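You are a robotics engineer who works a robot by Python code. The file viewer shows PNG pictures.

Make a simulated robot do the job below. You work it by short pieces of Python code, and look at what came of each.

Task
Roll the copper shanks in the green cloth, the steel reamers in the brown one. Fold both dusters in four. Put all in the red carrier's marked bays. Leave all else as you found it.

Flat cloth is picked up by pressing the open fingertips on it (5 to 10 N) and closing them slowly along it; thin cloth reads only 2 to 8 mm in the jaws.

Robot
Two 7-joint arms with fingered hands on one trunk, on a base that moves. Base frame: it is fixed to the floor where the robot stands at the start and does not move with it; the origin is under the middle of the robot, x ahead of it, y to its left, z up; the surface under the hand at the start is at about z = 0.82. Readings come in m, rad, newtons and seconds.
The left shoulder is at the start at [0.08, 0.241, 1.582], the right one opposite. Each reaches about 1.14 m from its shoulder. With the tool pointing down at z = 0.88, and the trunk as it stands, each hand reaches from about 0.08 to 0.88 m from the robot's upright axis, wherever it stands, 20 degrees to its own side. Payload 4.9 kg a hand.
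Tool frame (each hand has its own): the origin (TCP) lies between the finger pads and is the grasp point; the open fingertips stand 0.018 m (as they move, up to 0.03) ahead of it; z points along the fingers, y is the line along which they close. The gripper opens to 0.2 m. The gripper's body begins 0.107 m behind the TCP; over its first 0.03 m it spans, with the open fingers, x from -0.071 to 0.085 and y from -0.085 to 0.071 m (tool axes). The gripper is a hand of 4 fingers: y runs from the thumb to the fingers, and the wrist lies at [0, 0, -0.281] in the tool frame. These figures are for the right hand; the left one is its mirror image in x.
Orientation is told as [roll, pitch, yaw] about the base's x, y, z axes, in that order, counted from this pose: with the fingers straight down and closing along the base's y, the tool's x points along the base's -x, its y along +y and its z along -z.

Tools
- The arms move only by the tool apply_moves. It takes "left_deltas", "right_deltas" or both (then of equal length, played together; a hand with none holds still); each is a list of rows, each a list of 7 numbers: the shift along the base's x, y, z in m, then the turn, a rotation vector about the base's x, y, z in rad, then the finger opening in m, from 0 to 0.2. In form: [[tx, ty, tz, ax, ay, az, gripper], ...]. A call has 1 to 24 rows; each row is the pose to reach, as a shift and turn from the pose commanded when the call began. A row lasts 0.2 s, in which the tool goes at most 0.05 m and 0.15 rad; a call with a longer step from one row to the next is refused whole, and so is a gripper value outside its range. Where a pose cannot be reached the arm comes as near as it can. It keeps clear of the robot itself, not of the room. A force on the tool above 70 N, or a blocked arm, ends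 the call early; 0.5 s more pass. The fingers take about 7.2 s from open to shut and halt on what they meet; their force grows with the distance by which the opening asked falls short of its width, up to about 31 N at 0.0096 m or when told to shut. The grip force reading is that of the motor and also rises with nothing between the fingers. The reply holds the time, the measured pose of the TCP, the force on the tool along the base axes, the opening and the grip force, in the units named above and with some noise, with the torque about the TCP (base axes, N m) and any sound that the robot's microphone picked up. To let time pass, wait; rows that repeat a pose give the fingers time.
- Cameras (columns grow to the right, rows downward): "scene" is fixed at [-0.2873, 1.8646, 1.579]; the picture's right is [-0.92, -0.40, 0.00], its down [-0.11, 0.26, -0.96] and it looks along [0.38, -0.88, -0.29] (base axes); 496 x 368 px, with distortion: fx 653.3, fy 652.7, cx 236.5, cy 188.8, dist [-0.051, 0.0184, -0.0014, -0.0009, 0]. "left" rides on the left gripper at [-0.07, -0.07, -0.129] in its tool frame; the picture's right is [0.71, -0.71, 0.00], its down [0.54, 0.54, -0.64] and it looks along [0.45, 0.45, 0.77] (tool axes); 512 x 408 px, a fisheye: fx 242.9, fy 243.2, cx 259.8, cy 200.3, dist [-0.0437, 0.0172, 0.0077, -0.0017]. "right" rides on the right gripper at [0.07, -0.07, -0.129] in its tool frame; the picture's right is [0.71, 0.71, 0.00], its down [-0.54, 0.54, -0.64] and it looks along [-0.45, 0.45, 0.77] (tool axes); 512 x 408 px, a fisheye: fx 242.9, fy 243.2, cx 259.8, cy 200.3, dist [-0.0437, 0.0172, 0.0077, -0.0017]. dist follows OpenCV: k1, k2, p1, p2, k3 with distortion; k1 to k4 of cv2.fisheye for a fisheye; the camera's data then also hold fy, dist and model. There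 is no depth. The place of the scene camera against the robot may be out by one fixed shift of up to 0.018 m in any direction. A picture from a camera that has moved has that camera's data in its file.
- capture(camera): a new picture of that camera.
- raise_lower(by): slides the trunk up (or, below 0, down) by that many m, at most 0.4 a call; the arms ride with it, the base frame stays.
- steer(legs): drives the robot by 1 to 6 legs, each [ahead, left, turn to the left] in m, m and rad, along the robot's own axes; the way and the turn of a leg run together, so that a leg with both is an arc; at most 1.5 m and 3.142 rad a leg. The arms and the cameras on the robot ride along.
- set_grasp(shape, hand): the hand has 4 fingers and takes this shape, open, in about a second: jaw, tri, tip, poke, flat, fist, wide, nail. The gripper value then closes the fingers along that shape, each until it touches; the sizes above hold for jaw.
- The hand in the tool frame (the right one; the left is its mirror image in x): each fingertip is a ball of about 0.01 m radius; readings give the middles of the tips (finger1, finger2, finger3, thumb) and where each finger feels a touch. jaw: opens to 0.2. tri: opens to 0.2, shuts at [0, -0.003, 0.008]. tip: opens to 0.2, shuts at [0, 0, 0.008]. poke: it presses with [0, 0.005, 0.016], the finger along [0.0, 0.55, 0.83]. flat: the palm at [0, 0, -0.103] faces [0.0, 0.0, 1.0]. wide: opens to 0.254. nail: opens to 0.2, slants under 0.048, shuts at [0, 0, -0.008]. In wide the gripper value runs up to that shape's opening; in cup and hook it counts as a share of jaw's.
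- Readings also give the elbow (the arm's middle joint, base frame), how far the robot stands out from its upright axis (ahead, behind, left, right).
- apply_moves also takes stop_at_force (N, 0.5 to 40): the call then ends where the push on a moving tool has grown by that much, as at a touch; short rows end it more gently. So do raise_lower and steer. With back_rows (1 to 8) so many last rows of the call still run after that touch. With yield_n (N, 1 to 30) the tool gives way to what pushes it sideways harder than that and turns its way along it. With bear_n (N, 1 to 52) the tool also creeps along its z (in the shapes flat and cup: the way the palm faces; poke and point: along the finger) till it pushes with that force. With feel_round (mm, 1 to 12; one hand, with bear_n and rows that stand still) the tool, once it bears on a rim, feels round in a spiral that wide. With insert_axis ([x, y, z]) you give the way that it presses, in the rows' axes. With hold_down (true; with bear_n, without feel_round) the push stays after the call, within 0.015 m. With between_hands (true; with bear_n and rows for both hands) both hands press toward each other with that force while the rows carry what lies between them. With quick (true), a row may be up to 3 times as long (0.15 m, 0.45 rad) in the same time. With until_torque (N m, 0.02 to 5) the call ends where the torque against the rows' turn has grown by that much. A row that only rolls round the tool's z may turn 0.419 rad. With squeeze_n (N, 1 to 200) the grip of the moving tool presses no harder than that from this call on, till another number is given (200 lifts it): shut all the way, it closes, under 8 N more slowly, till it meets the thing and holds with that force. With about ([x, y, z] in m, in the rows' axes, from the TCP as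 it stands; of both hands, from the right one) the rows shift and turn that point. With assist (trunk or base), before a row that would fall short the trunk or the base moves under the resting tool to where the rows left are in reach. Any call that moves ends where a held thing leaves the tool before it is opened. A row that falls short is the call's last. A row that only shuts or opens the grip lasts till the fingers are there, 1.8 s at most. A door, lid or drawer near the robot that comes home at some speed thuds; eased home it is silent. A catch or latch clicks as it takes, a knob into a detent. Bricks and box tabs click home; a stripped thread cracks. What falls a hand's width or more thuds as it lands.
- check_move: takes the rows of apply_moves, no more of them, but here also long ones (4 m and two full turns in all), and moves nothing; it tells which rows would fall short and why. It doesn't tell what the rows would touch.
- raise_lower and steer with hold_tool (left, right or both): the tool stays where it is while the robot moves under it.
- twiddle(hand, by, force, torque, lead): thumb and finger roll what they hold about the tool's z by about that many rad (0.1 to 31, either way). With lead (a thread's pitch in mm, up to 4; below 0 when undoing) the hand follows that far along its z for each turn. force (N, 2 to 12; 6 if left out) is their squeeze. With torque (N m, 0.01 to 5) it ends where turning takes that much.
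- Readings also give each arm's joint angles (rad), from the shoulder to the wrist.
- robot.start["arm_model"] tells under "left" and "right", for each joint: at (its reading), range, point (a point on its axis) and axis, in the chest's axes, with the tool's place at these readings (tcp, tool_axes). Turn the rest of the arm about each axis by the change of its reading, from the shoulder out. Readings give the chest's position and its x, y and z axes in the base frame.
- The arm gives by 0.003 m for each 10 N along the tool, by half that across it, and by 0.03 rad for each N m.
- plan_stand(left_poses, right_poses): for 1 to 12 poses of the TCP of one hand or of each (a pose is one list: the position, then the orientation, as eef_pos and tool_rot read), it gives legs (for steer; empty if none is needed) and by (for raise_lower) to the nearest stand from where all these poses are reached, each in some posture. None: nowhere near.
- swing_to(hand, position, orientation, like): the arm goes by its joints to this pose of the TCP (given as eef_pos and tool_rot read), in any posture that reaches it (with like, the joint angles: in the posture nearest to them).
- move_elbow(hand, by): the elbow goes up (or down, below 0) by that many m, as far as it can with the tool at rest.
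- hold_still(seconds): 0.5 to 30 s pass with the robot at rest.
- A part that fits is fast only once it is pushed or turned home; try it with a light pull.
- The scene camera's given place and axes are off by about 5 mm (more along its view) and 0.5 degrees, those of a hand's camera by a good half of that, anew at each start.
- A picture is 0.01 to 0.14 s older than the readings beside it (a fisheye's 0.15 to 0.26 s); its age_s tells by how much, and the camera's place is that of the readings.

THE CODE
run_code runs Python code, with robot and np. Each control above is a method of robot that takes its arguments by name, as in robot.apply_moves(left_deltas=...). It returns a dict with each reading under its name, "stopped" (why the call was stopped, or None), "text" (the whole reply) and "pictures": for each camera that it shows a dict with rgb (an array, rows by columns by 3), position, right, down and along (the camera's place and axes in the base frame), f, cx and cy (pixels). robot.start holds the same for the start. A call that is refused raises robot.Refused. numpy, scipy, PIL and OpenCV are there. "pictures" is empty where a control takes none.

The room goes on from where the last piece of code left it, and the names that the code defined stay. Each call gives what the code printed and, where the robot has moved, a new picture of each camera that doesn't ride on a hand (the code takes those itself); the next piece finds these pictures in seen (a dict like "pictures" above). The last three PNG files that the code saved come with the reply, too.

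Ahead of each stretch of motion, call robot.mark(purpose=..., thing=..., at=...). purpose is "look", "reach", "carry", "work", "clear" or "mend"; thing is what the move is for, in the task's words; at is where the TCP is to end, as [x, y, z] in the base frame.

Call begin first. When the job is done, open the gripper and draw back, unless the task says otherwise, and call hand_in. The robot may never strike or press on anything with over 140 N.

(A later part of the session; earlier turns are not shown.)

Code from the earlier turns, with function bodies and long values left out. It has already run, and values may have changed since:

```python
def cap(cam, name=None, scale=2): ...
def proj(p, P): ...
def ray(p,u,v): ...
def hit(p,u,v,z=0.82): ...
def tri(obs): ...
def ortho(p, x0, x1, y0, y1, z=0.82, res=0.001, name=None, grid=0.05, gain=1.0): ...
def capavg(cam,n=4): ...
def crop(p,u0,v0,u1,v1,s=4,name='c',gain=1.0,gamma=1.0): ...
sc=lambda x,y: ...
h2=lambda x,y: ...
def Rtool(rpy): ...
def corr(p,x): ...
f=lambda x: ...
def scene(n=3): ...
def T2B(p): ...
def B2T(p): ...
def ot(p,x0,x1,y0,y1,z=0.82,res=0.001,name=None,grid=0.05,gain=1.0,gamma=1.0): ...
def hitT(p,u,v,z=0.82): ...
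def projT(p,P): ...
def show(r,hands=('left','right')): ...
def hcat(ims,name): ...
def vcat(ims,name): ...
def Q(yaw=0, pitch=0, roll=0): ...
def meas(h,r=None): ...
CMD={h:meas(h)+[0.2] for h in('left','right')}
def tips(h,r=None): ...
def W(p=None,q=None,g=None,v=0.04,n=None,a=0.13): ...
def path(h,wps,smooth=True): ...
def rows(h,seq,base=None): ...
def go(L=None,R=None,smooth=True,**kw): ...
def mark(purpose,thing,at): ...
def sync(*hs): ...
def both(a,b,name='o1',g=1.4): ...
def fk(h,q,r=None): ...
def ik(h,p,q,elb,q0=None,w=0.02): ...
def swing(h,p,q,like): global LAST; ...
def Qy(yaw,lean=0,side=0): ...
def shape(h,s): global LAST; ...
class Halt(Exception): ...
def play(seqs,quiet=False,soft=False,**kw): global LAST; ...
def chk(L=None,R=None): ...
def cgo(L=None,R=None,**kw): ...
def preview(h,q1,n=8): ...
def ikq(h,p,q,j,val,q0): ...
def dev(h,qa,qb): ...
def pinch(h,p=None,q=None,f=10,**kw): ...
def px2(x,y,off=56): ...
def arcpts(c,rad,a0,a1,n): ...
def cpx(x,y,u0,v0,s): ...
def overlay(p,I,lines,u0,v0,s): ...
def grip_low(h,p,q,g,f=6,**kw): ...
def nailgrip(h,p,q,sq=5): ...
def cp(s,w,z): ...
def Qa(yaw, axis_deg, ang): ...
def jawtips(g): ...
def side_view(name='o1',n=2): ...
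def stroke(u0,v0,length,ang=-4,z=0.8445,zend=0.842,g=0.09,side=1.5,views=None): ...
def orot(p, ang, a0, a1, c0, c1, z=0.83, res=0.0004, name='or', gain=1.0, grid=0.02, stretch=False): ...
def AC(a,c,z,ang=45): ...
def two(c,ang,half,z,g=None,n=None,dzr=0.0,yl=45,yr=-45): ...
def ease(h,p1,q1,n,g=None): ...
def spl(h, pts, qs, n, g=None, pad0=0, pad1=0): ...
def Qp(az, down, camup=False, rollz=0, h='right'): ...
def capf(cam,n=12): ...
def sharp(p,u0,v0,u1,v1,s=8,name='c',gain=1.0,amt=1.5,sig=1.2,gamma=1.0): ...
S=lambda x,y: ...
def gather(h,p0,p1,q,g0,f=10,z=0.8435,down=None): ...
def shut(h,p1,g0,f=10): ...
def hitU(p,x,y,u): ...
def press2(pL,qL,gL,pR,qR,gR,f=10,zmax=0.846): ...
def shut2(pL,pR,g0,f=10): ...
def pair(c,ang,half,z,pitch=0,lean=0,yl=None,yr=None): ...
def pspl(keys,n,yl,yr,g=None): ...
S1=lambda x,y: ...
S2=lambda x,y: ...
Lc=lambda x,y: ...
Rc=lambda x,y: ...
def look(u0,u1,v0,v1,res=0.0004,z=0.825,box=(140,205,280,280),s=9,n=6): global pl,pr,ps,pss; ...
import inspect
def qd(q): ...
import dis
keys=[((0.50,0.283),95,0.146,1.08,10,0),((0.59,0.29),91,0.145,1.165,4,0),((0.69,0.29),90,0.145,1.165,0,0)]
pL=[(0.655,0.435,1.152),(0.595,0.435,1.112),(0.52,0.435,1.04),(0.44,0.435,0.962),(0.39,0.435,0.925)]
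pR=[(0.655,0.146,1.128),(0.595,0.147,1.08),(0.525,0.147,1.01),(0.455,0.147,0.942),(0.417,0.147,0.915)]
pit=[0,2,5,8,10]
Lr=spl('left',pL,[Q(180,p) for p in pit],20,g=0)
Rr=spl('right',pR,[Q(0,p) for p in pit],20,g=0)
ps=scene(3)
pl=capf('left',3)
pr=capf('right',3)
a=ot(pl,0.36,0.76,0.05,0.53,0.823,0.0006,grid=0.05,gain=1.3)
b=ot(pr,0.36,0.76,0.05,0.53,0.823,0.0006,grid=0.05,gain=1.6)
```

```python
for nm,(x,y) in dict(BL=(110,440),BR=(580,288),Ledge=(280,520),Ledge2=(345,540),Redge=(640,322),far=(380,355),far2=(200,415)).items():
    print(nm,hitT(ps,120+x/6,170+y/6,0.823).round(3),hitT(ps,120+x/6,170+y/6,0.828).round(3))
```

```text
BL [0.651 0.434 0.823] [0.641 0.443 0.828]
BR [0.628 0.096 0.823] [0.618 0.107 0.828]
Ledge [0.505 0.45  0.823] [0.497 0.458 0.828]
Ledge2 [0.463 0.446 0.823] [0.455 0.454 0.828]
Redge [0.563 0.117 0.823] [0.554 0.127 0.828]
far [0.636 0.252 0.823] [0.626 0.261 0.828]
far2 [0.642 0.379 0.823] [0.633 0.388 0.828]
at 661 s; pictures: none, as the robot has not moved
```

```python
mark('work','pink duster: first fold',(0.638,0.422,0.85))
pL=[(0.46,0.433,0.945),(0.53,0.430,0.938),(0.60,0.425,0.89)]
pR=[(0.46,0.144,0.93),(0.505,0.142,0.922),(0.555,0.139,0.885)]
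pit=[13,17,22]
Lr=spl('left',pL,[Q(178,p) for p in pit],14,g=0)
Rr=spl('right',pR,[Q(-2,p) for p in pit],14,g=0)
r=cgo(Lr,Rr,smooth=False)
ps=scene(3)
sharp(ps,120,170,300,290,6,'sc')
pl=capf('left',3); pr=capf('right',3)
a=ot(pl,0.40,0.76,0.05,0.53,0.823,0.0006,grid=0.05,gain=1.3); b=ot(pr,0.40,0.76,0.05,0.53,0.823,0.0006,grid=0.05,gain=1.6)
hcat([a,b],'o1')
```

```text
['every row is in reach']
t 664.7 stopped: None
left T [0.5999 0.4247 0.8893] rpy [  0.8 -21.8 177.8] F [-1.  -0.3 -0.3] gap 0.0067 gf 30.8 elb [0.46 0.75 1.26] q [0.78, 1.19, -1.86, 1.7, 1.47, -1.55, -0.62]
right T [0.5548 0.1391 0.8851] rpy [-0.6 21.8 -2. ] F [-2.3  2.2 -0.8] gap 0.0 gf 31.9 elb [ 0.51 -0.21  1.31] q [0.62, 1.34, -2.03, 1.79, 1.6, -1.32, -0.36]
at 665 s; pictures: scene, sc.png, o1.png
```

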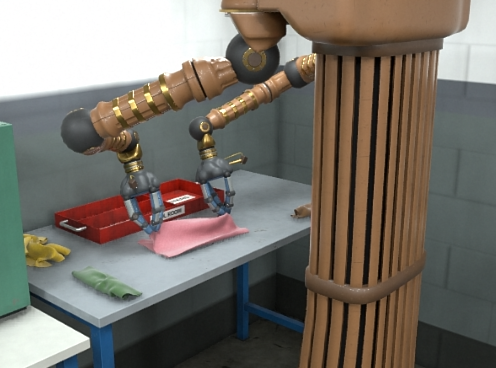

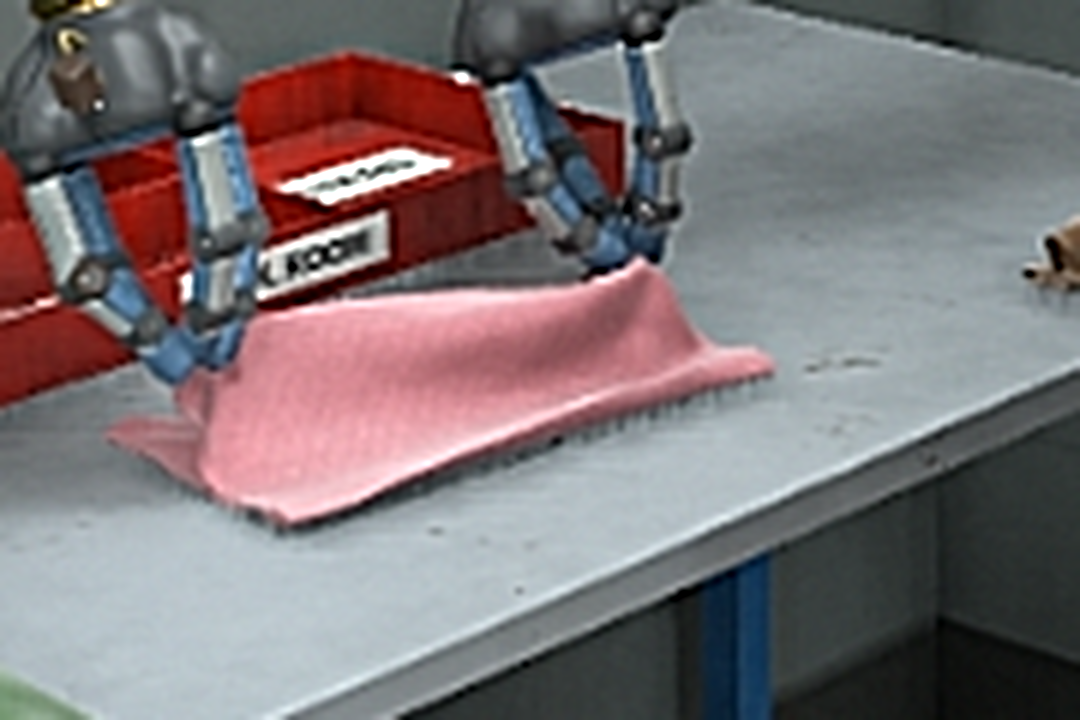

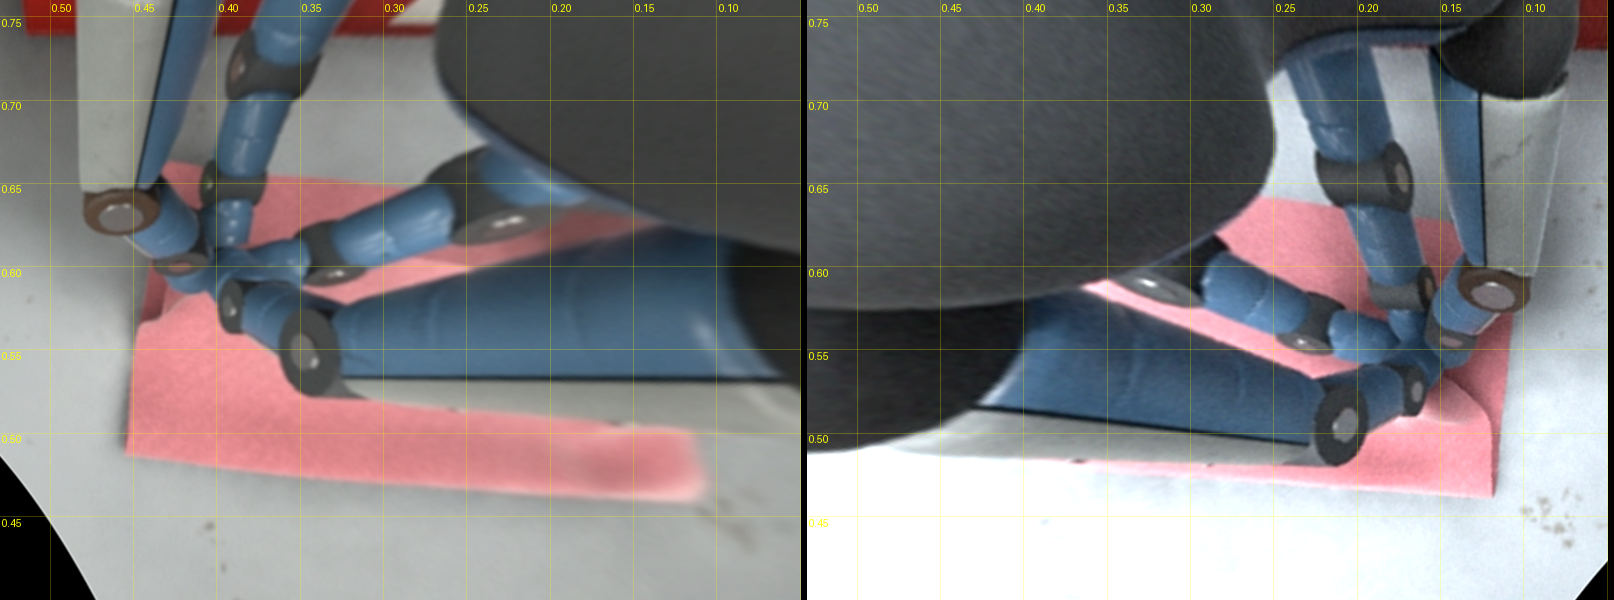

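```python
Lr=spl('left',[(0.622,0.424,0.866),(0.635,0.423,0.851)],[Q(177,22),Q(176,20)],5,g=0)
Rr=spl('right',[(0.575,0.137,0.864),(0.588,0.136,0.851)],[Q(-3,22),Q(-4,20)],5,g=0)
r=cgo(Lr,Rr,smooth=False)
mark('clear','pink duster: let go',(0.635,0.423,0.90))
r=cgo([W((0.636,0.424,0.854),None,0.035,n=6)],[W((0.590,0.134,0.854),None,0.035,n=6)],smooth=False)
r=cgo([W((0.64,0.43,0.90),Q(176,12),0.06,n=4),W((0.635,0.44,0.98),Q(178,5),0.09,n=4)],[W((0.597,0.128,0.90),Q(-4,12),0.06,n=4),W((0.59,0.12,0.98),Q(-2,5),0.09,n=4)])
ps=scene(4)
sharp(ps,120,170,300,290,6,'sc')
pl=capf('left',4); pr=capf('right',4)
a=ot(pl,0.40,0.76,0.05,0.53,0.825,0.0006,grid=0.05,gain=1.3); b=ot(pr,0.40,0.76,0.05,0.53,0.825,0.0006,grid=0.05,gain=1.5)
hcat([a,b],'o1')
```

```text
['every row is in reach']
t 666.7 stopped: None
left T [0.6344 0.4227 0.8504] rpy [  1.2 -20.  175.8] F [-1.1  0.2 -0.2] gap 0.0067 gf 31.0 elb [0.47 0.72 1.24] q [0.72, 1.16, -1.87, 1.56, 1.42, -1.51, -0.72]
right T [0.5884 0.1357 0.8508] rpy [-1.2 20.1 -3.9] F [-1.1  2.1 -1.7] gap 0.0 gf 30.9 elb [ 0.52 -0.2   1.3 ] q [0.58, 1.31, -2.04, 1.66, 1.57, -1.28, -0.41]
['every row is in reach']
t 669.8 stopped: None
left T [0.6359 0.4233 0.8537] rpy [  1.2 -19.9 175.9] F [-0.4 -0.3 -1.8] gap 0.0351 gf 0.1 elb [0.47 0.72 1.25] q [0.72, 1.16, -1.86, 1.57, 1.42, -1.51, -0.72]
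right T [0.5902 0.1334 0.854 ] rpy [-1.2 20.1 -3.9] F [-0.2  1.8 -1.1] gap 0.0342 gf 0.2 elb [ 0.51 -0.2   1.3 ] q [0.59, 1.31, -2.04, 1.67, 1.57, -1.29, -0.41]
['every row is in reach']
t 671.9 stopped: None
left T [0.6345 0.4401 0.98  ] rpy [  0.3  -5.1 178. ] F [-0.1  1.6 -1.5] gap 0.0902 gf 0.1 elb [0.44 0.79 1.31] q [0.88, 1.32, -1.79, 1.97, 1.33, -1.51, -0.48]
right T [0.5894 0.1202 0.981 ] rpy [ 0.   4.8 -1.9] F [ 0.2 -0.9  0.4] gap 0.0887 gf 0.0 elb [ 0.5  -0.26  1.4 ] q [0.71, 1.52, -1.96, 2.07, 1.42, -1.27, -0.16]
at 672 s; pictures: scene, sc.png, o1.png
```

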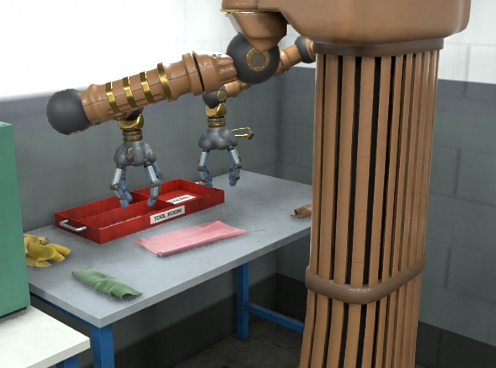

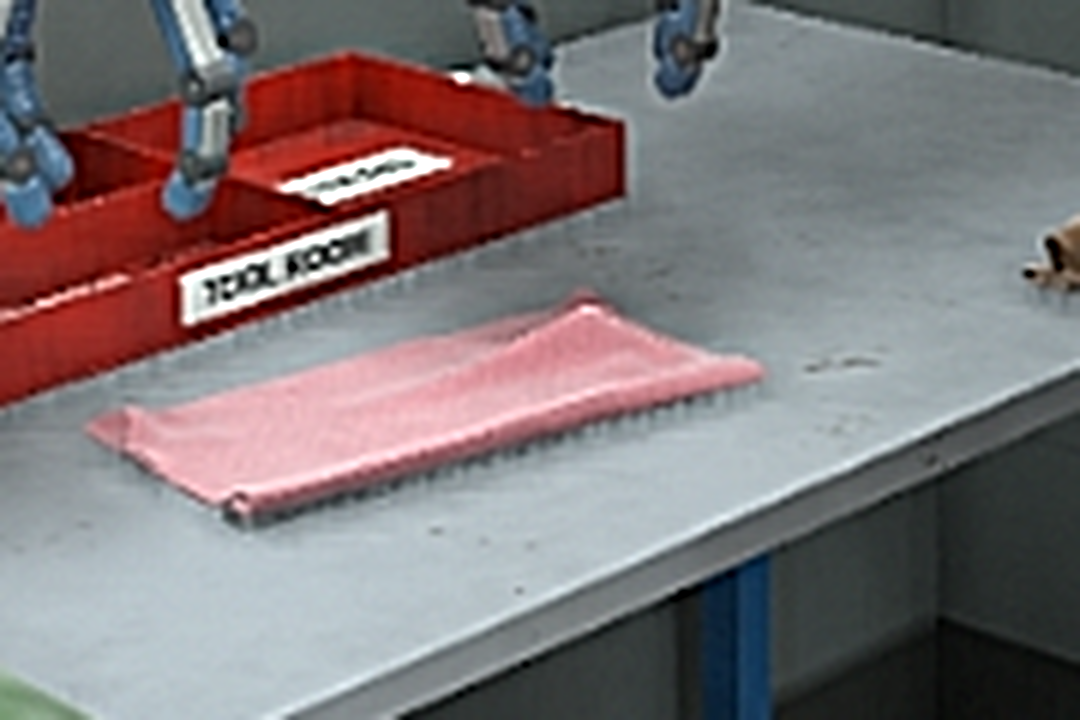

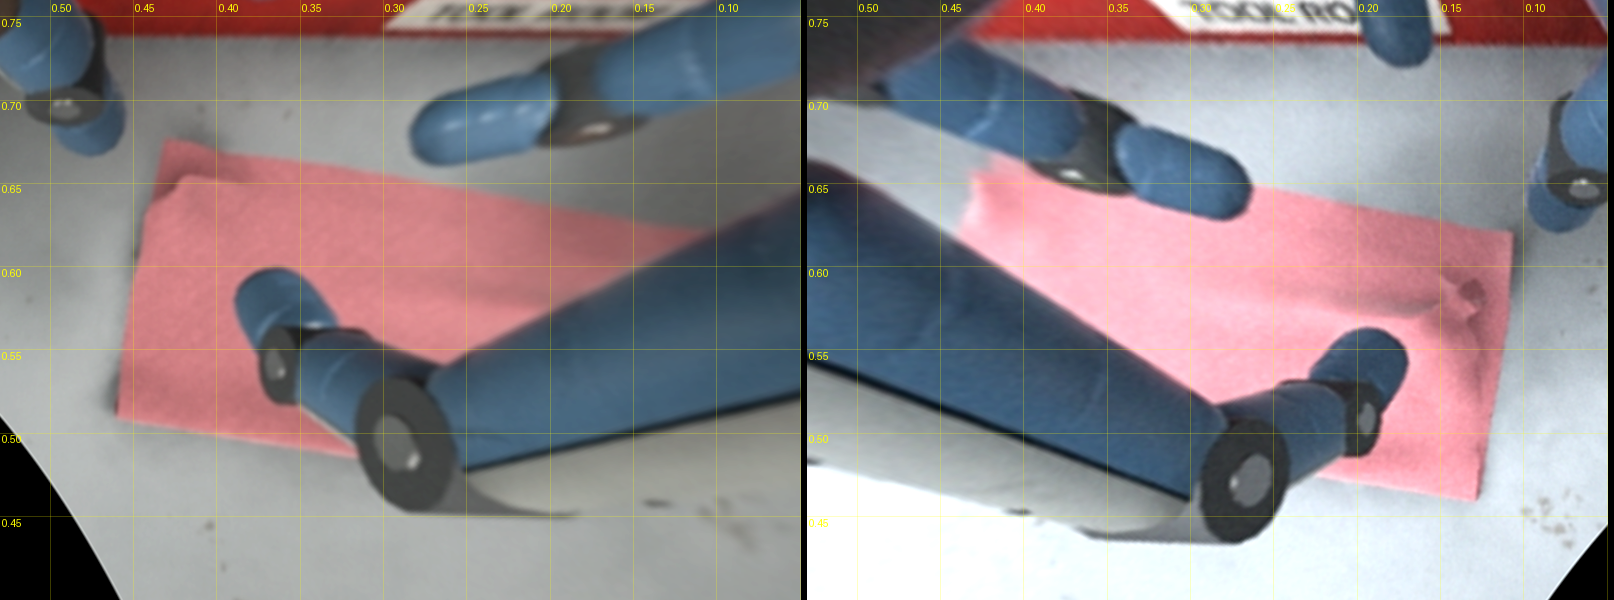

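```python
pr=capf('right',12); pl=capf('left',12)
x,y=projT(pr,(0.59,0.14,0.83)); print(x,y)
a=sharp(pr,int(x-50),int(y-45),int(x+50),int(y+45),8,'r',gain=1.3,amt=1.2)
x,y=projT(pl,(0.64,0.42,0.83)); print(x,y)
b=sharp(pl,int(x-50),int(y-45),int(x+50),int(y+45),8,'l',gain=1.3,amt=1.2)
ps=scene(10)
sharp(ps,190,205,255,245,14,'sc')
```

```text
264.3340023372009 131.01077267364127
260.8430216574765 134.14186584046132
at 672 s; pictures: r.png, l.png, sc.png
```

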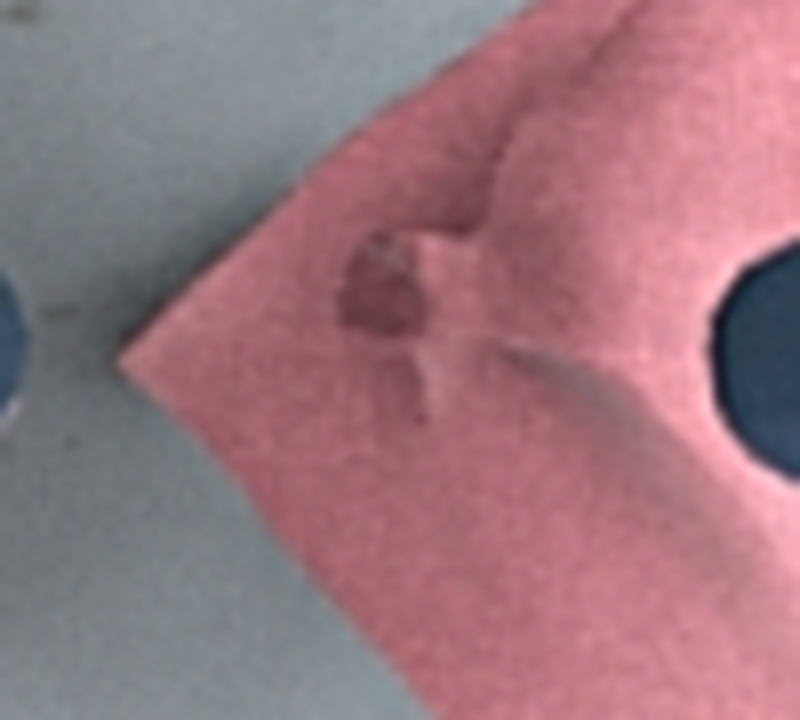

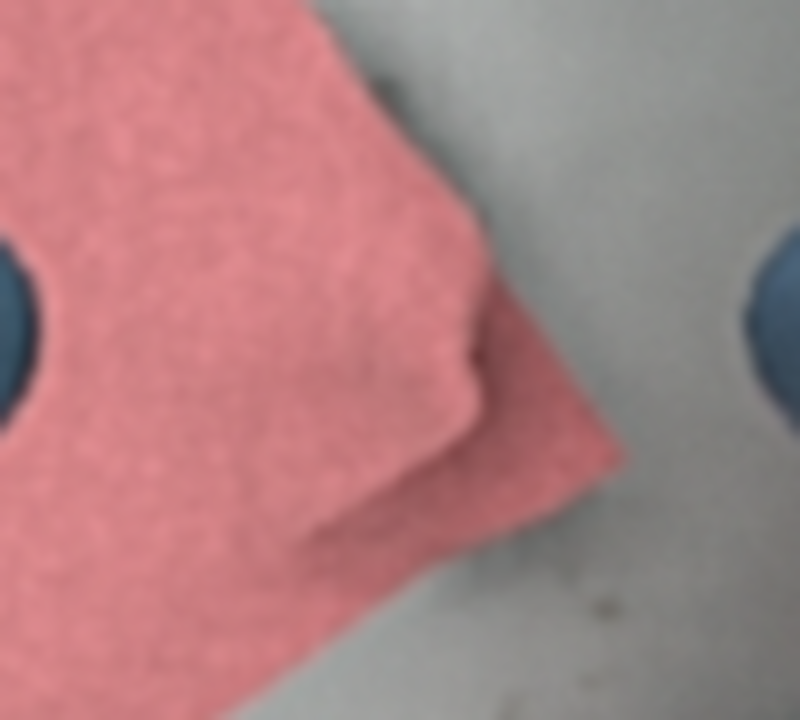

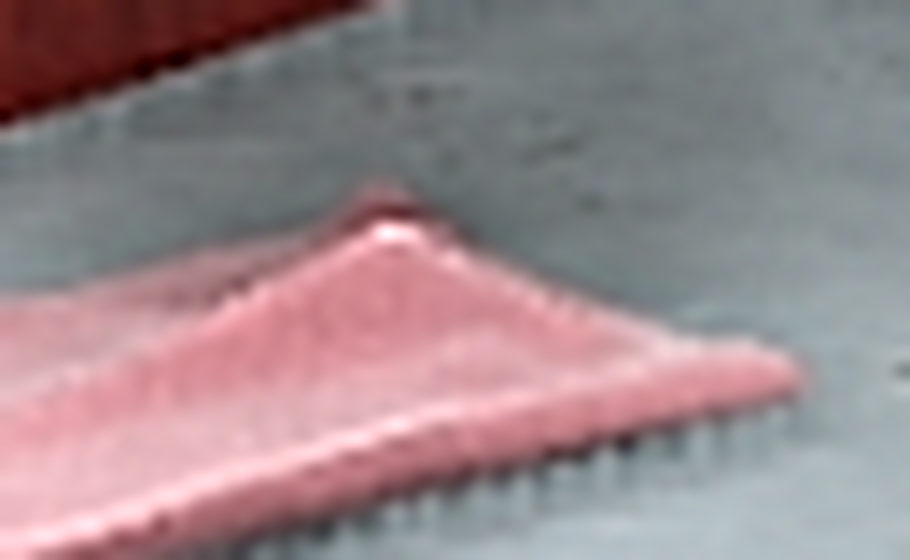

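```python
mark('reach','pink duster: middle of the strip for the second fold',(0.562,0.283,0.845))
r=shape('right','tip')
Lr=spl('left',[(0.66,0.54,1.03),(0.70,0.66,1.08)],[Q(178,0),Q(180,-8)],18,g=0.09)
Rr=spl('right',[(0.575,0.20,0.96),(0.562,0.283,0.90)],[Q(-6,2),Q(-9,0)],18,g=0.10)
print(len(Lr),len(Rr))
print(chk(Lr,Rr))
```

```text
18 18
['every row is in reach']
True
at 673 s; pictures: scene
```

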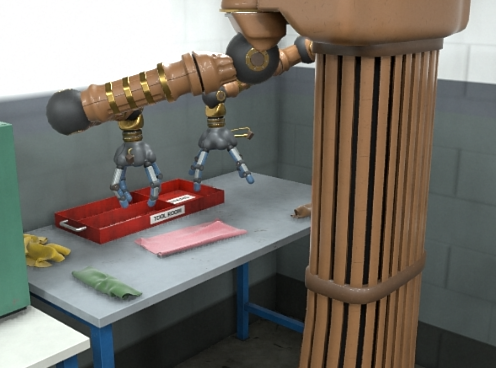

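```python
r=go(Lr,Rr,smooth=False)
print(tips('right') if True else '')
pr=capf('right',6); pl=capf('left',8)
ot(pr,0.40,0.76,0.05,0.53,0.825,0.0005,name='o1',grid=0.05,gain=1.5)
ps=scene(4)
sharp(ps,120,150,300,290,6,'sc')
```

```text
t 677.5 stopped: None
left T [0.6994 0.6599 1.0794] rpy [1.000e-01 7.800e+00 1.798e+02] F [-0.4 -0.3 -0.7] gap 0.0905 gf 0.0 elb [0.32 0.9  1.38] q [1.26, 1.46, -1.66, 1.96, 1.35, -1.42, -0.85]
right T [0.5618 0.2837 0.9001] rpy [ 0.2  0.2 -8.9] F [-0.3 -0.8  0.4] gap 0.0995 gf 0.1 elb [ 0.56 -0.11  1.32] q [0.36, 1.34, -1.99, 1.92, 1.2, -1.26, 0.25]
[[0.42030425 0.30604278 0.91063041]
 [0.5703446  0.34225586 0.89257917]
 [0.70460719 0.26128835 0.91146609]
 [0.55268998 0.22416858 0.89141858]]
at 678 s; pictures: scene, o1.png, sc.png
```

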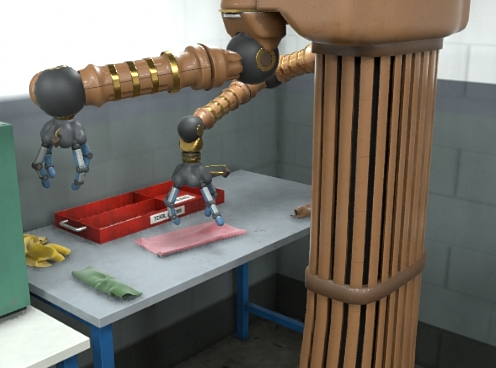

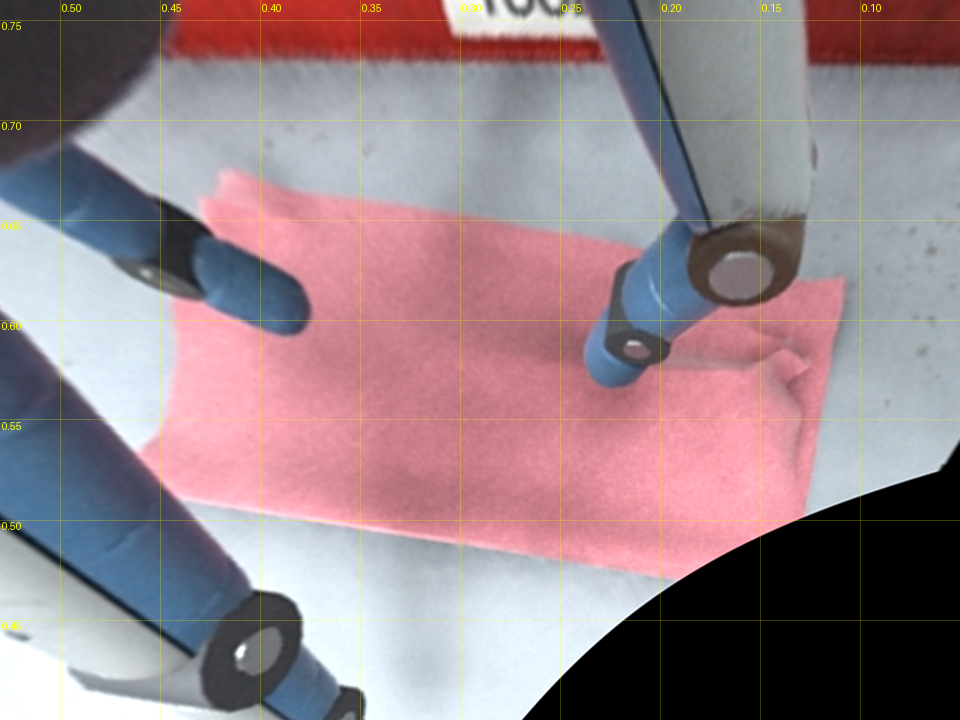

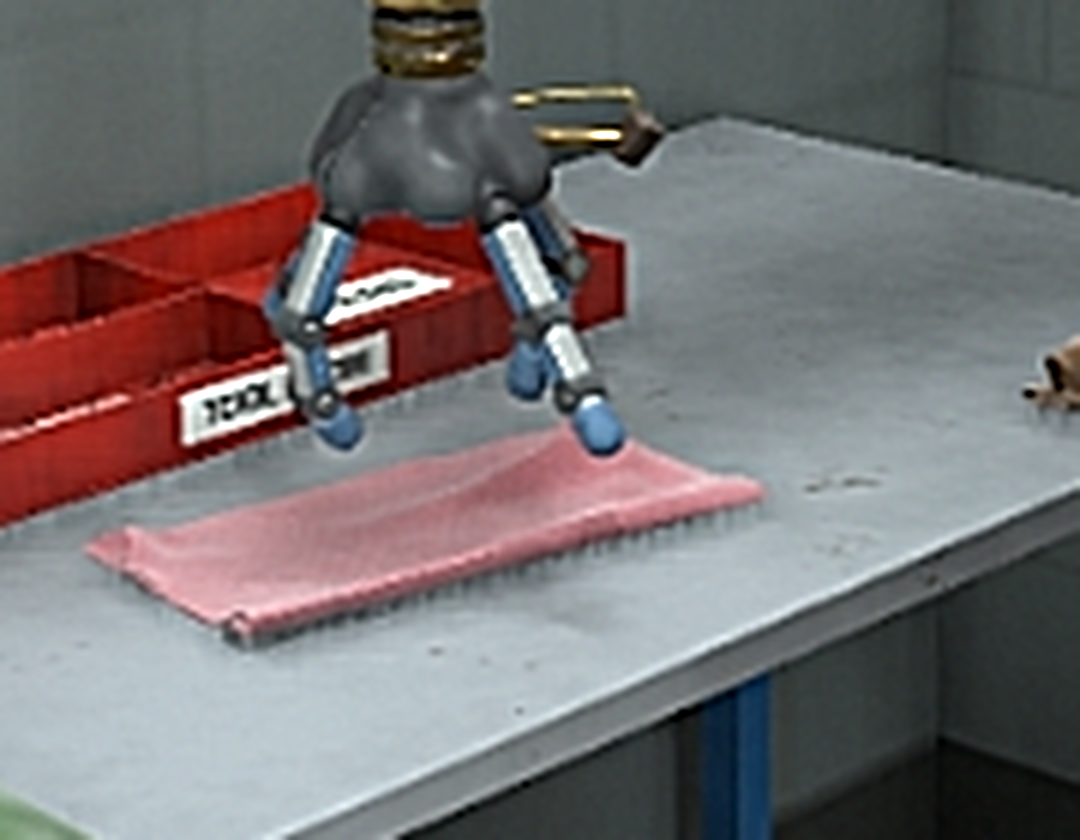

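```python
mark('work','pink duster: pinch up the second fold',(0.562,0.282,0.843))
r=gather('right',(0.563,0.282),(0.563,0.282),Q(-9,0),0.10,f=10,z=0.848)
print(tips('right'))
ps=scene(4); pr=capf('right',4)
sharp(ps,120,170,300,290,6,'sc')
sharp(pr,0,0,512,408,2,'r',gain=1.5)
```

```text
['every row is in reach']
pressed [0.5623 0.2826 0.8403] [-1.7  2.2  3. ] None
t 689.1 stopped: None
right T [0.5632 0.2822 0.837 ] rpy [ 0.1  0.1 -8.9] F [-1.  -0.3 10.1] gap 0.0165 gf 31.3 elb [ 0.55 -0.1   1.28] q [0.34, 1.26, -2.06, 1.82, 1.13, -1.2, 0.22]
[[0.449 0.3   0.831]
 [0.565 0.296 0.833]
 [0.677 0.264 0.83 ]
 [0.562 0.274 0.833]]
[[0.44874764 0.30007897 0.83133162]
 [0.56549059 0.29579146 0.83332721]
 [0.67661576 0.26405247 0.83016943]
 [0.56241927 0.27420747 0.83298302]]
at 689 s; pictures: scene, sc.png, r.png
```

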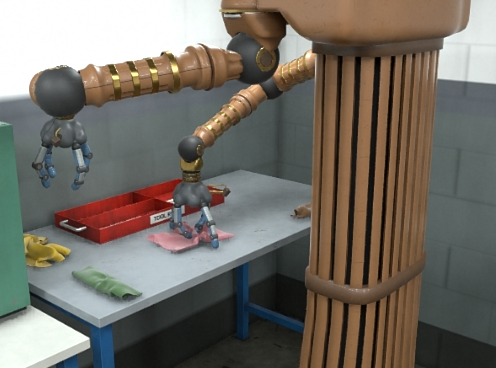

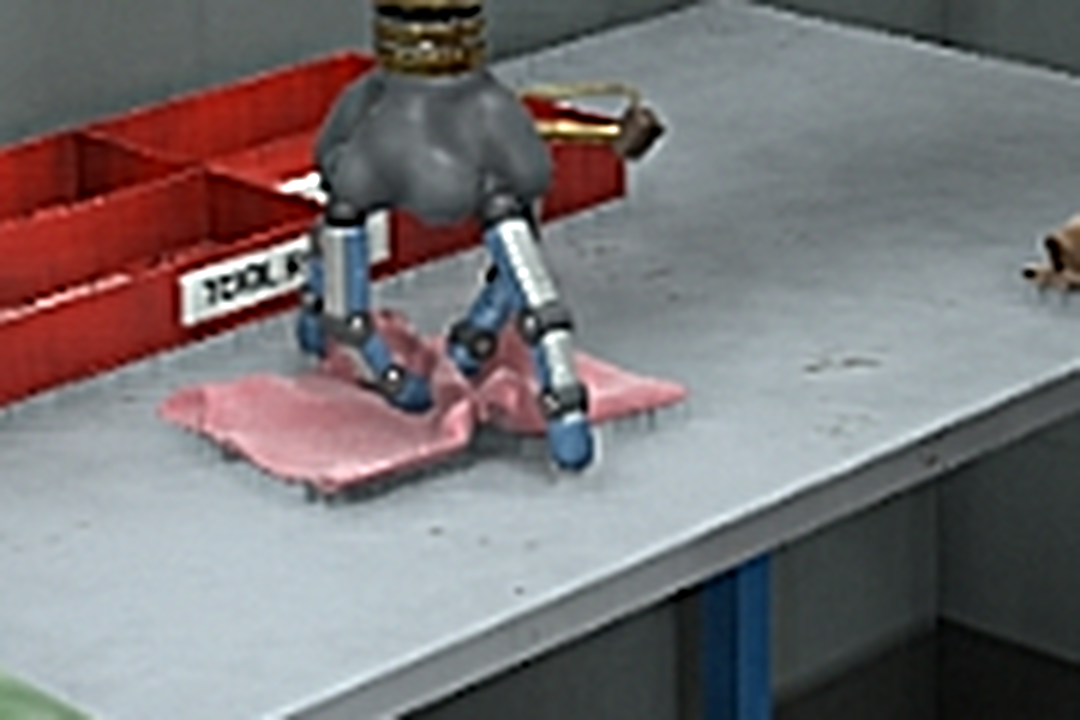

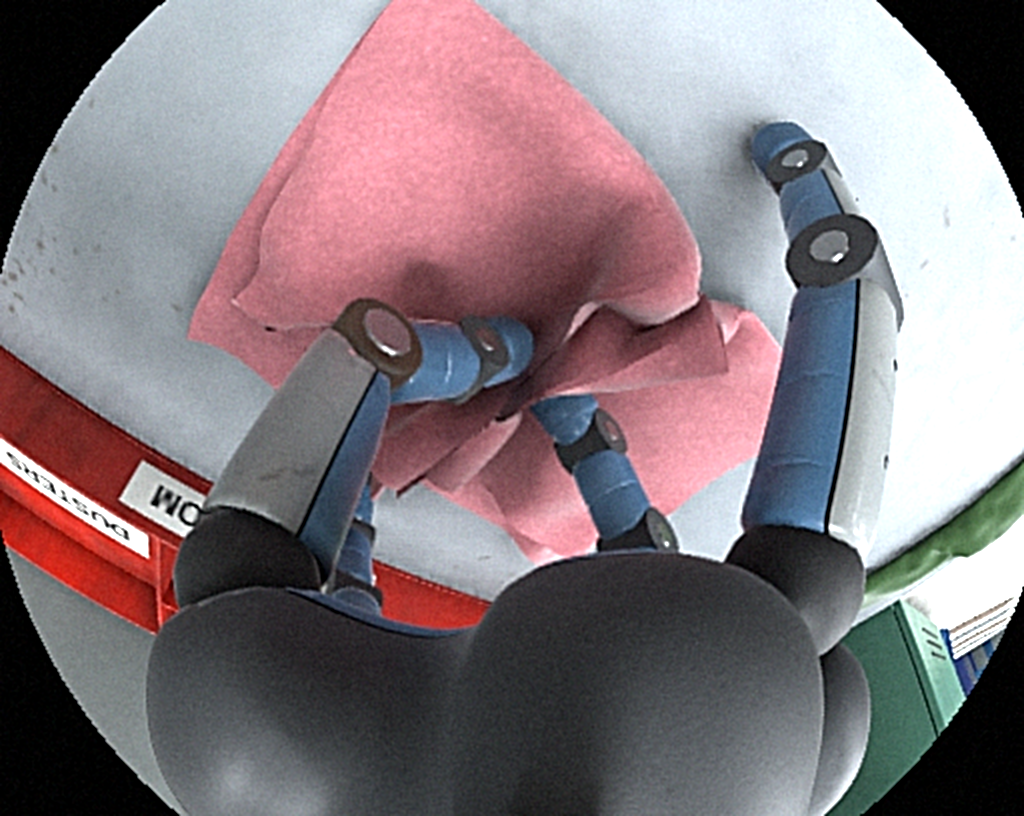

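```python
print(CMD['right'][0],CMD['right'][2])
mark('mend','pink duster: spread the double pleat flat again',(0.563,0.282,0.84))
rows=[W(None,None,float(g),n=1) for g in np.linspace(0.022,0.112,17)]+[W(None,None,0.112,n=2)]
r=go(None,rows,smooth=False,bear_n=8)
print(tips('right').round(3))
ps=scene(4); pr=capf('right',4)
sharp(ps,120,170,300,290,6,'sc')
sharp(pr,0,0,512,408,2,'r',gain=1.5)
```

```text
[0.56316761 0.28217953 0.832758  ] 0.0
Traceback (most recent call last):
  File "code185", line 4, in <module>
    r=go(None,rows,smooth=False,bear_n=8)
  File "code8", line 51, in go
    return play({h:path(h,w,smooth) for h,w in(('left',L),('right',R)) if w},**kw)
  File "code33", line 9, in play
    r=robot.apply_moves(**{h+'_deltas':rows(h,s[a:b]) for h,s in seqs.items()},**kw); LAST=r
                                       ~~~~^^^^^^^^^^
TypeError: 'list' object is not callable
at 689 s; pictures: none, as the robot has not moved
```

```python
import gc,types
c=[o for o in gc.get_objects() if isinstance(o,types.FunctionType) and o.__name__=='rows']
print(c)
dis.dis(play)
print(path('right',rows[:2],False))
dis.dis(sync)
print(T2B, B2T)
```

```text
BINARY_OP               10 (-)
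                CALL                     1
                LOAD_CONST              15 (0.003)
                COMPARE_OP             148 (bool(>))
                POP_JUMP_IF_TRUE         2 (to L23)
                JUMP_BACKWARD          144 (to L20)
       L23:     LOAD_GLOBAL             45 (print + NULL)
                LOAD_CONST              16 ('!! off')
                LOAD_FAST                5 (h)
                LOAD_FAST               16 (m)
                LOAD_CONST              14 (0)
                BINARY_SUBSCR
                LOAD_GLOBAL             36 (CMD)
                LOAD_FAST                5 (h)
                BINARY_SUBSCR
                LOAD_CONST              14 (0)
                BINARY_SUBSCR
                BINARY_OP               10 (-)
                LOAD_ATTR               17 (round + NULL|self)
                LOAD_CONST              17 (4)
                CALL                     1
                CALL                     3
                POP_TOP
                JUMP_BACKWARD          190 (to L20)

  12   L24:     END_FOR
                POP_TOP

  16            LOAD_FAST               14 (extra)
                TO_BOOL
                POP_JUMP_IF_FALSE       11 (to L25)
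                LOAD_GLOBAL             45 (print + NULL)
                LOAD_FAST               14 (extra)
                CALL                     1
                POP_TOP

  17   L25:     LOAD_FAST               12 (r)
                LOAD_CONST              10 ('stopped')
                BINARY_SUBSCR
                TO_BOOL
                POP_JUMP_IF_TRUE        10 (to L26)
                LOAD_FAST               15 (short)
                TO_BOOL
                POP_JUMP_IF_TRUE         3 (to L26)
                EXTENDED_ARG             1
                JUMP_BACKWARD          404 (to L9)

  18   L26:     LOAD_FAST                2 (soft)
                TO_BOOL
                POP_JUMP_IF_FALSE        2 (to L27)
                POP_TOP
                JUMP_FORWARD            34 (to L29)

  19   L27:     LOAD_GLOBAL             47 (show + NULL)
                LOAD_FAST               12 (r)
                LOAD_GLOBAL             35 (list + NULL)
                LOAD_FAST                0 (seqs)
                CALL                     1
                CALL                     2
                POP_TOP
                LOAD_GLOBAL             49 (Halt + NULL)
                LOAD_CONST              18 ('stopped or short')
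                CALL                     1
                RAISE_VARARGS            1

   8   L28:     END_FOR
                POP_TOP

  20   L29:     LOAD_FAST                1 (quiet)
                TO_BOOL
                POP_JUMP_IF_TRUE        21 (to L30)
                LOAD_GLOBAL             47 (show + NULL)
                LOAD_FAST_CHECK         12 (r)
                LOAD_GLOBAL             35 (list + NULL)
                LOAD_FAST                0 (seqs)
                CALL                     1
                CALL                     2
                POP_TOP

  21   L30:     LOAD_FAST_CHECK         12 (r)
                RETURN_VALUE

  --   L31:     SWAP                     2
                POP_TOP

   6            SWAP                     3
                STORE_FAST               6 (s)
                STORE_FAST               5 (h)
                RERAISE                  0

  --   L32:     SWAP                     2
                POP_TOP

   7            SWAP                     2
                STORE_FAST               8 (i)
                RERAISE                  0

  --   L33:     SWAP                     2
                POP_TOP

   9            SWAP                     3
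                STORE_FAST               6 (s)
                STORE_FAST               5 (h)
                RERAISE                  0

  --   L34:     SWAP                     2
                POP_TOP

  10            SWAP                     2
                STORE_FAST              13 (l)
                RERAISE                  0
ExceptionTable:
  L1 to L4 -> L31 [3]
  L5 to L8 -> L32 [2]
  L10 to L13 -> L33 [8]
  L14 to L16 -> L34 [3]
  L17 to L19 -> L34 [3]

Disassembly of <code object <genexpr> at 0x7ffb3c133b30, file "code33", line 5>:
   5           RETURN_GENERATOR
               POP_TOP
       L1:     RESUME                   0
               LOAD_FAST                0 (.0)
               GET_ITER
       L2:     FOR_ITER                16 (to L3)
               STORE_FAST               1 (s)
               LOAD_GLOBAL              1 (len + NULL)
               LOAD_FAST                1 (s)
               CALL                     1
               YIELD_VALUE              0
               RESUME                   5
               POP_TOP
               JUMP_BACKWARD           18 (to L2)
       L3:     END_FOR
               POP_TOP
               RETURN_CONST             0 (None)

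  --   L4:     CALL_INTRINSIC_1         3 (INTRINSIC_STOPITERATION_ERROR)
               RERAISE                  1
ExceptionTable:
  L1 to L4 -> L4 [0] lasti

Disassembly of <code object <genexpr> at 0x7ffb3c1c0030, file "code33", line 11>:
  11           RETURN_GENERATOR
               POP_TOP
       L1:     RESUME                   0
               LOAD_FAST                0 (.0)
               GET_ITER
       L2:     FOR_ITER                22 (to L4)
               STORE_FAST               1 (l)
               LOAD_CONST               0 ('out of reach')
               LOAD_FAST                1 (l)
               CONTAINS_OP              0
               COPY                     1
               TO_BOOL
               POP_JUMP_IF_TRUE         5 (to L3)
               POP_TOP
               LOAD_CONST               1 ('short')
               LOAD_FAST                1 (l)
               CONTAINS_OP              0
       L3:     YIELD_VALUE              0
               RESUME                   5
               POP_TOP
               JUMP_BACKWARD           24 (to L2)
       L4:     END_FOR
               POP_TOP
               RETURN_CONST             2 (None)

  --   L5:     CALL_INTRINSIC_1         3 (INTRINSIC_STOPITERATION_ERROR)
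               RERAISE                  1
ExceptionTable:
  L1 to L5 -> L5 [0] lasti
[[array([0.56316761, 0.28217953, 0.832758  ]), Rotation.from_matrix(array([[ 0.98799771,  0.15445954,  0.00166708],
                            [-0.15445559,  0.98799709, -0.00228491],
                            [-0.002     ,  0.00199999,  0.999996  ]])), 0.022], [array([0.56316761, 0.28217953, 0.832758  ]), Rotation.from_matrix(array([[ 0.98799771,  0.15445954,  0.00166708],
                            [-0.15445559,  0.98799709, -0.00228491],
                            [-0.002     ,  0.00199999,  0.999996  ]])), 0.027624999999999997]]
  2           RESUME                   0

  3           LOAD_FAST                0 (hs)
              COPY                     1
              TO_BOOL
              POP_JUMP_IF_TRUE         2 (to L1)
              POP_TOP
              LOAD_CONST               1 (('left', 'right'))
      L1:     GET_ITER
      L2:     FOR_ITER                35 (to L3)
              STORE_FAST               1 (h)
              LOAD_GLOBAL              1 (meas + NULL)
              LOAD_FAST                1 (h)
              CALL                     1
              LOAD_GLOBAL              2 (CMD)
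              LOAD_FAST                1 (h)
              BINARY_SUBSCR
              LOAD_CONST               2 (2)
              BINARY_SUBSCR
              BUILD_LIST               1
              BINARY_OP                0 (+)
              LOAD_GLOBAL              2 (CMD)
              LOAD_FAST                1 (h)
              STORE_SUBSCR
              JUMP_BACKWARD           37 (to L2)
      L3:     END_FOR
              POP_TOP
              RETURN_CONST             0 (None)
<function T2B at 0x7ffb3c1b2f20> <function B2T at 0x7ffb3c1b2e80>
at 689 s; pictures: none, as the robot has not moved
```

```python
def rows(h,s):
    p0,q0,_=CMD[h]
    return [[*map(float,T2B(np.array(p,float)-p0)),*map(float,T2B((q*q0.inv()).as_rotvec())),float(g)] for p,q,g in s]
print(T2B(np.zeros(3)),T2B(np.array([1.,0,0])))
print(rows('right',path('right',[W((0.573,0.282,0.84),Q(-4,0),0.02,n=1)],False)))
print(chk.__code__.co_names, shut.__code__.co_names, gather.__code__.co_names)
```

```text
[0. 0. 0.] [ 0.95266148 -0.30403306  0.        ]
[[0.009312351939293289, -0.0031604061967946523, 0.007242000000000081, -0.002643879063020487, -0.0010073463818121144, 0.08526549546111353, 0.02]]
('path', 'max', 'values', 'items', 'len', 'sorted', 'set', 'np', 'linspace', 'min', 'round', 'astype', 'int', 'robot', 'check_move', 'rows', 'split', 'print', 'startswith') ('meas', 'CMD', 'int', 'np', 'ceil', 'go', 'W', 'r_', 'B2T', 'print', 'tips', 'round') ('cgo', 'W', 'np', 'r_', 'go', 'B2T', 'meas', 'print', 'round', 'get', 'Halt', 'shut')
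at 689 s; pictures: none, as the robot has not moved
```

```python
mark('mend','pink duster: spread the double pleat flat again',(0.563,0.282,0.84))
wp=[W(None,None,float(g),n=1) for g in np.linspace(0.022,0.112,17)]+[W(None,None,0.112,n=2)]
r=go(None,wp,smooth=False,bear_n=8)
print(tips('right').round(3)); print(CMD['right'][0])
ps=scene(4); pr=capf('right',4)
sharp(ps,120,170,300,290,6,'sc')
sharp(pr,0,0,512,408,2,'r',gain=1.5)
```

```text
t 696.8 stopped: None
right T [0.5634 0.2814 0.8367] rpy [ 0.3  0.2 -8.9] F [-2.1 -0.4  1.9] gap 0.0838 gf 4.7 elb [ 0.55 -0.1   1.28] q [0.35, 1.26, -2.05, 1.82, 1.12, -1.2, 0.22]
[[0.429 0.302 0.842]
 [0.57  0.323 0.833]
 [0.698 0.261 0.842]
 [0.556 0.237 0.832]]
[0.56341084 0.28141741 0.8367    ]
at 697 s; pictures: scene, sc.png, r.png
```

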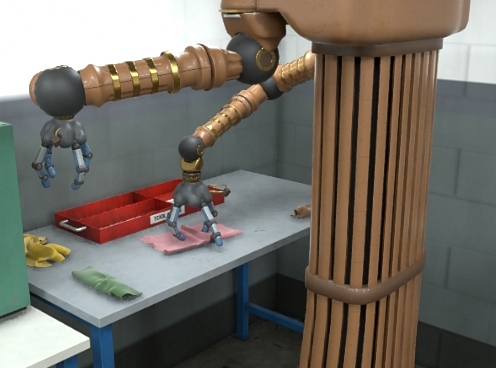

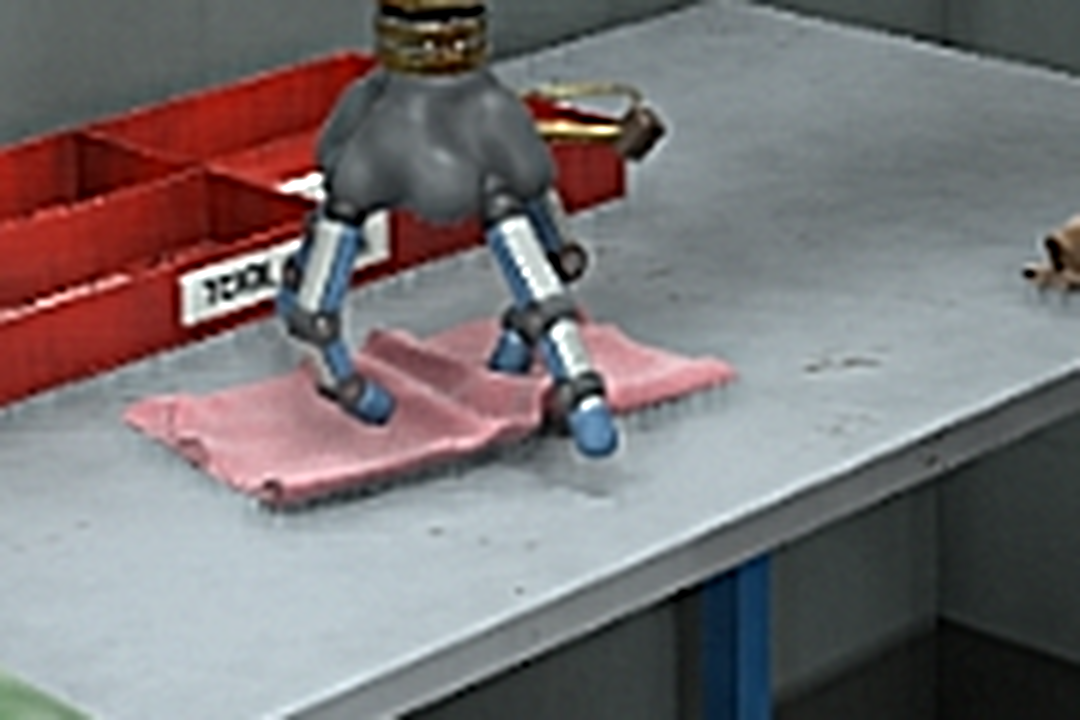

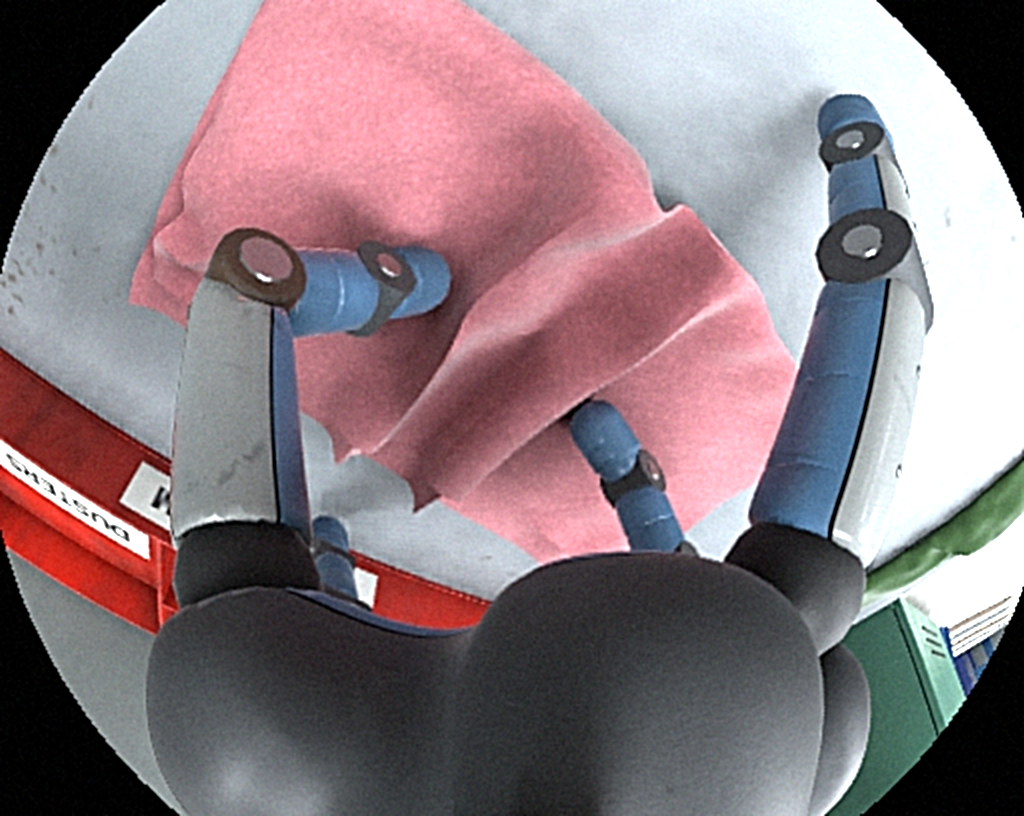

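```python
p=CMD['right'][0].copy()
wp=[W(p+[0,0,0.0012],None,0.13,n=3),W(p+[0,0,0.0025],None,0.13,n=4)]
r=go(None,wp,smooth=False)
print(tips('right').round(3))
ps=scene(4); pr=capf('right',4)
sharp(ps,120,170,300,290,6,'sc')
sharp(pr,0,0,512,408,2,'r',gain=1.5)
```

```text
t 700.8 stopped: None
right T [0.5631 0.2821 0.8396] rpy [ 0.4  0.1 -8.9] F [0.4 1.9 2.9] gap 0.1015 gf 1.7 elb [ 0.55 -0.1   1.28] q [0.35, 1.26, -2.05, 1.83, 1.12, -1.21, 0.22]
[[0.435 0.303 0.842]
 [0.572 0.341 0.833]
 [0.693 0.262 0.84 ]
 [0.555 0.224 0.832]]
at 701 s; pictures: scene, sc.png, r.png
```

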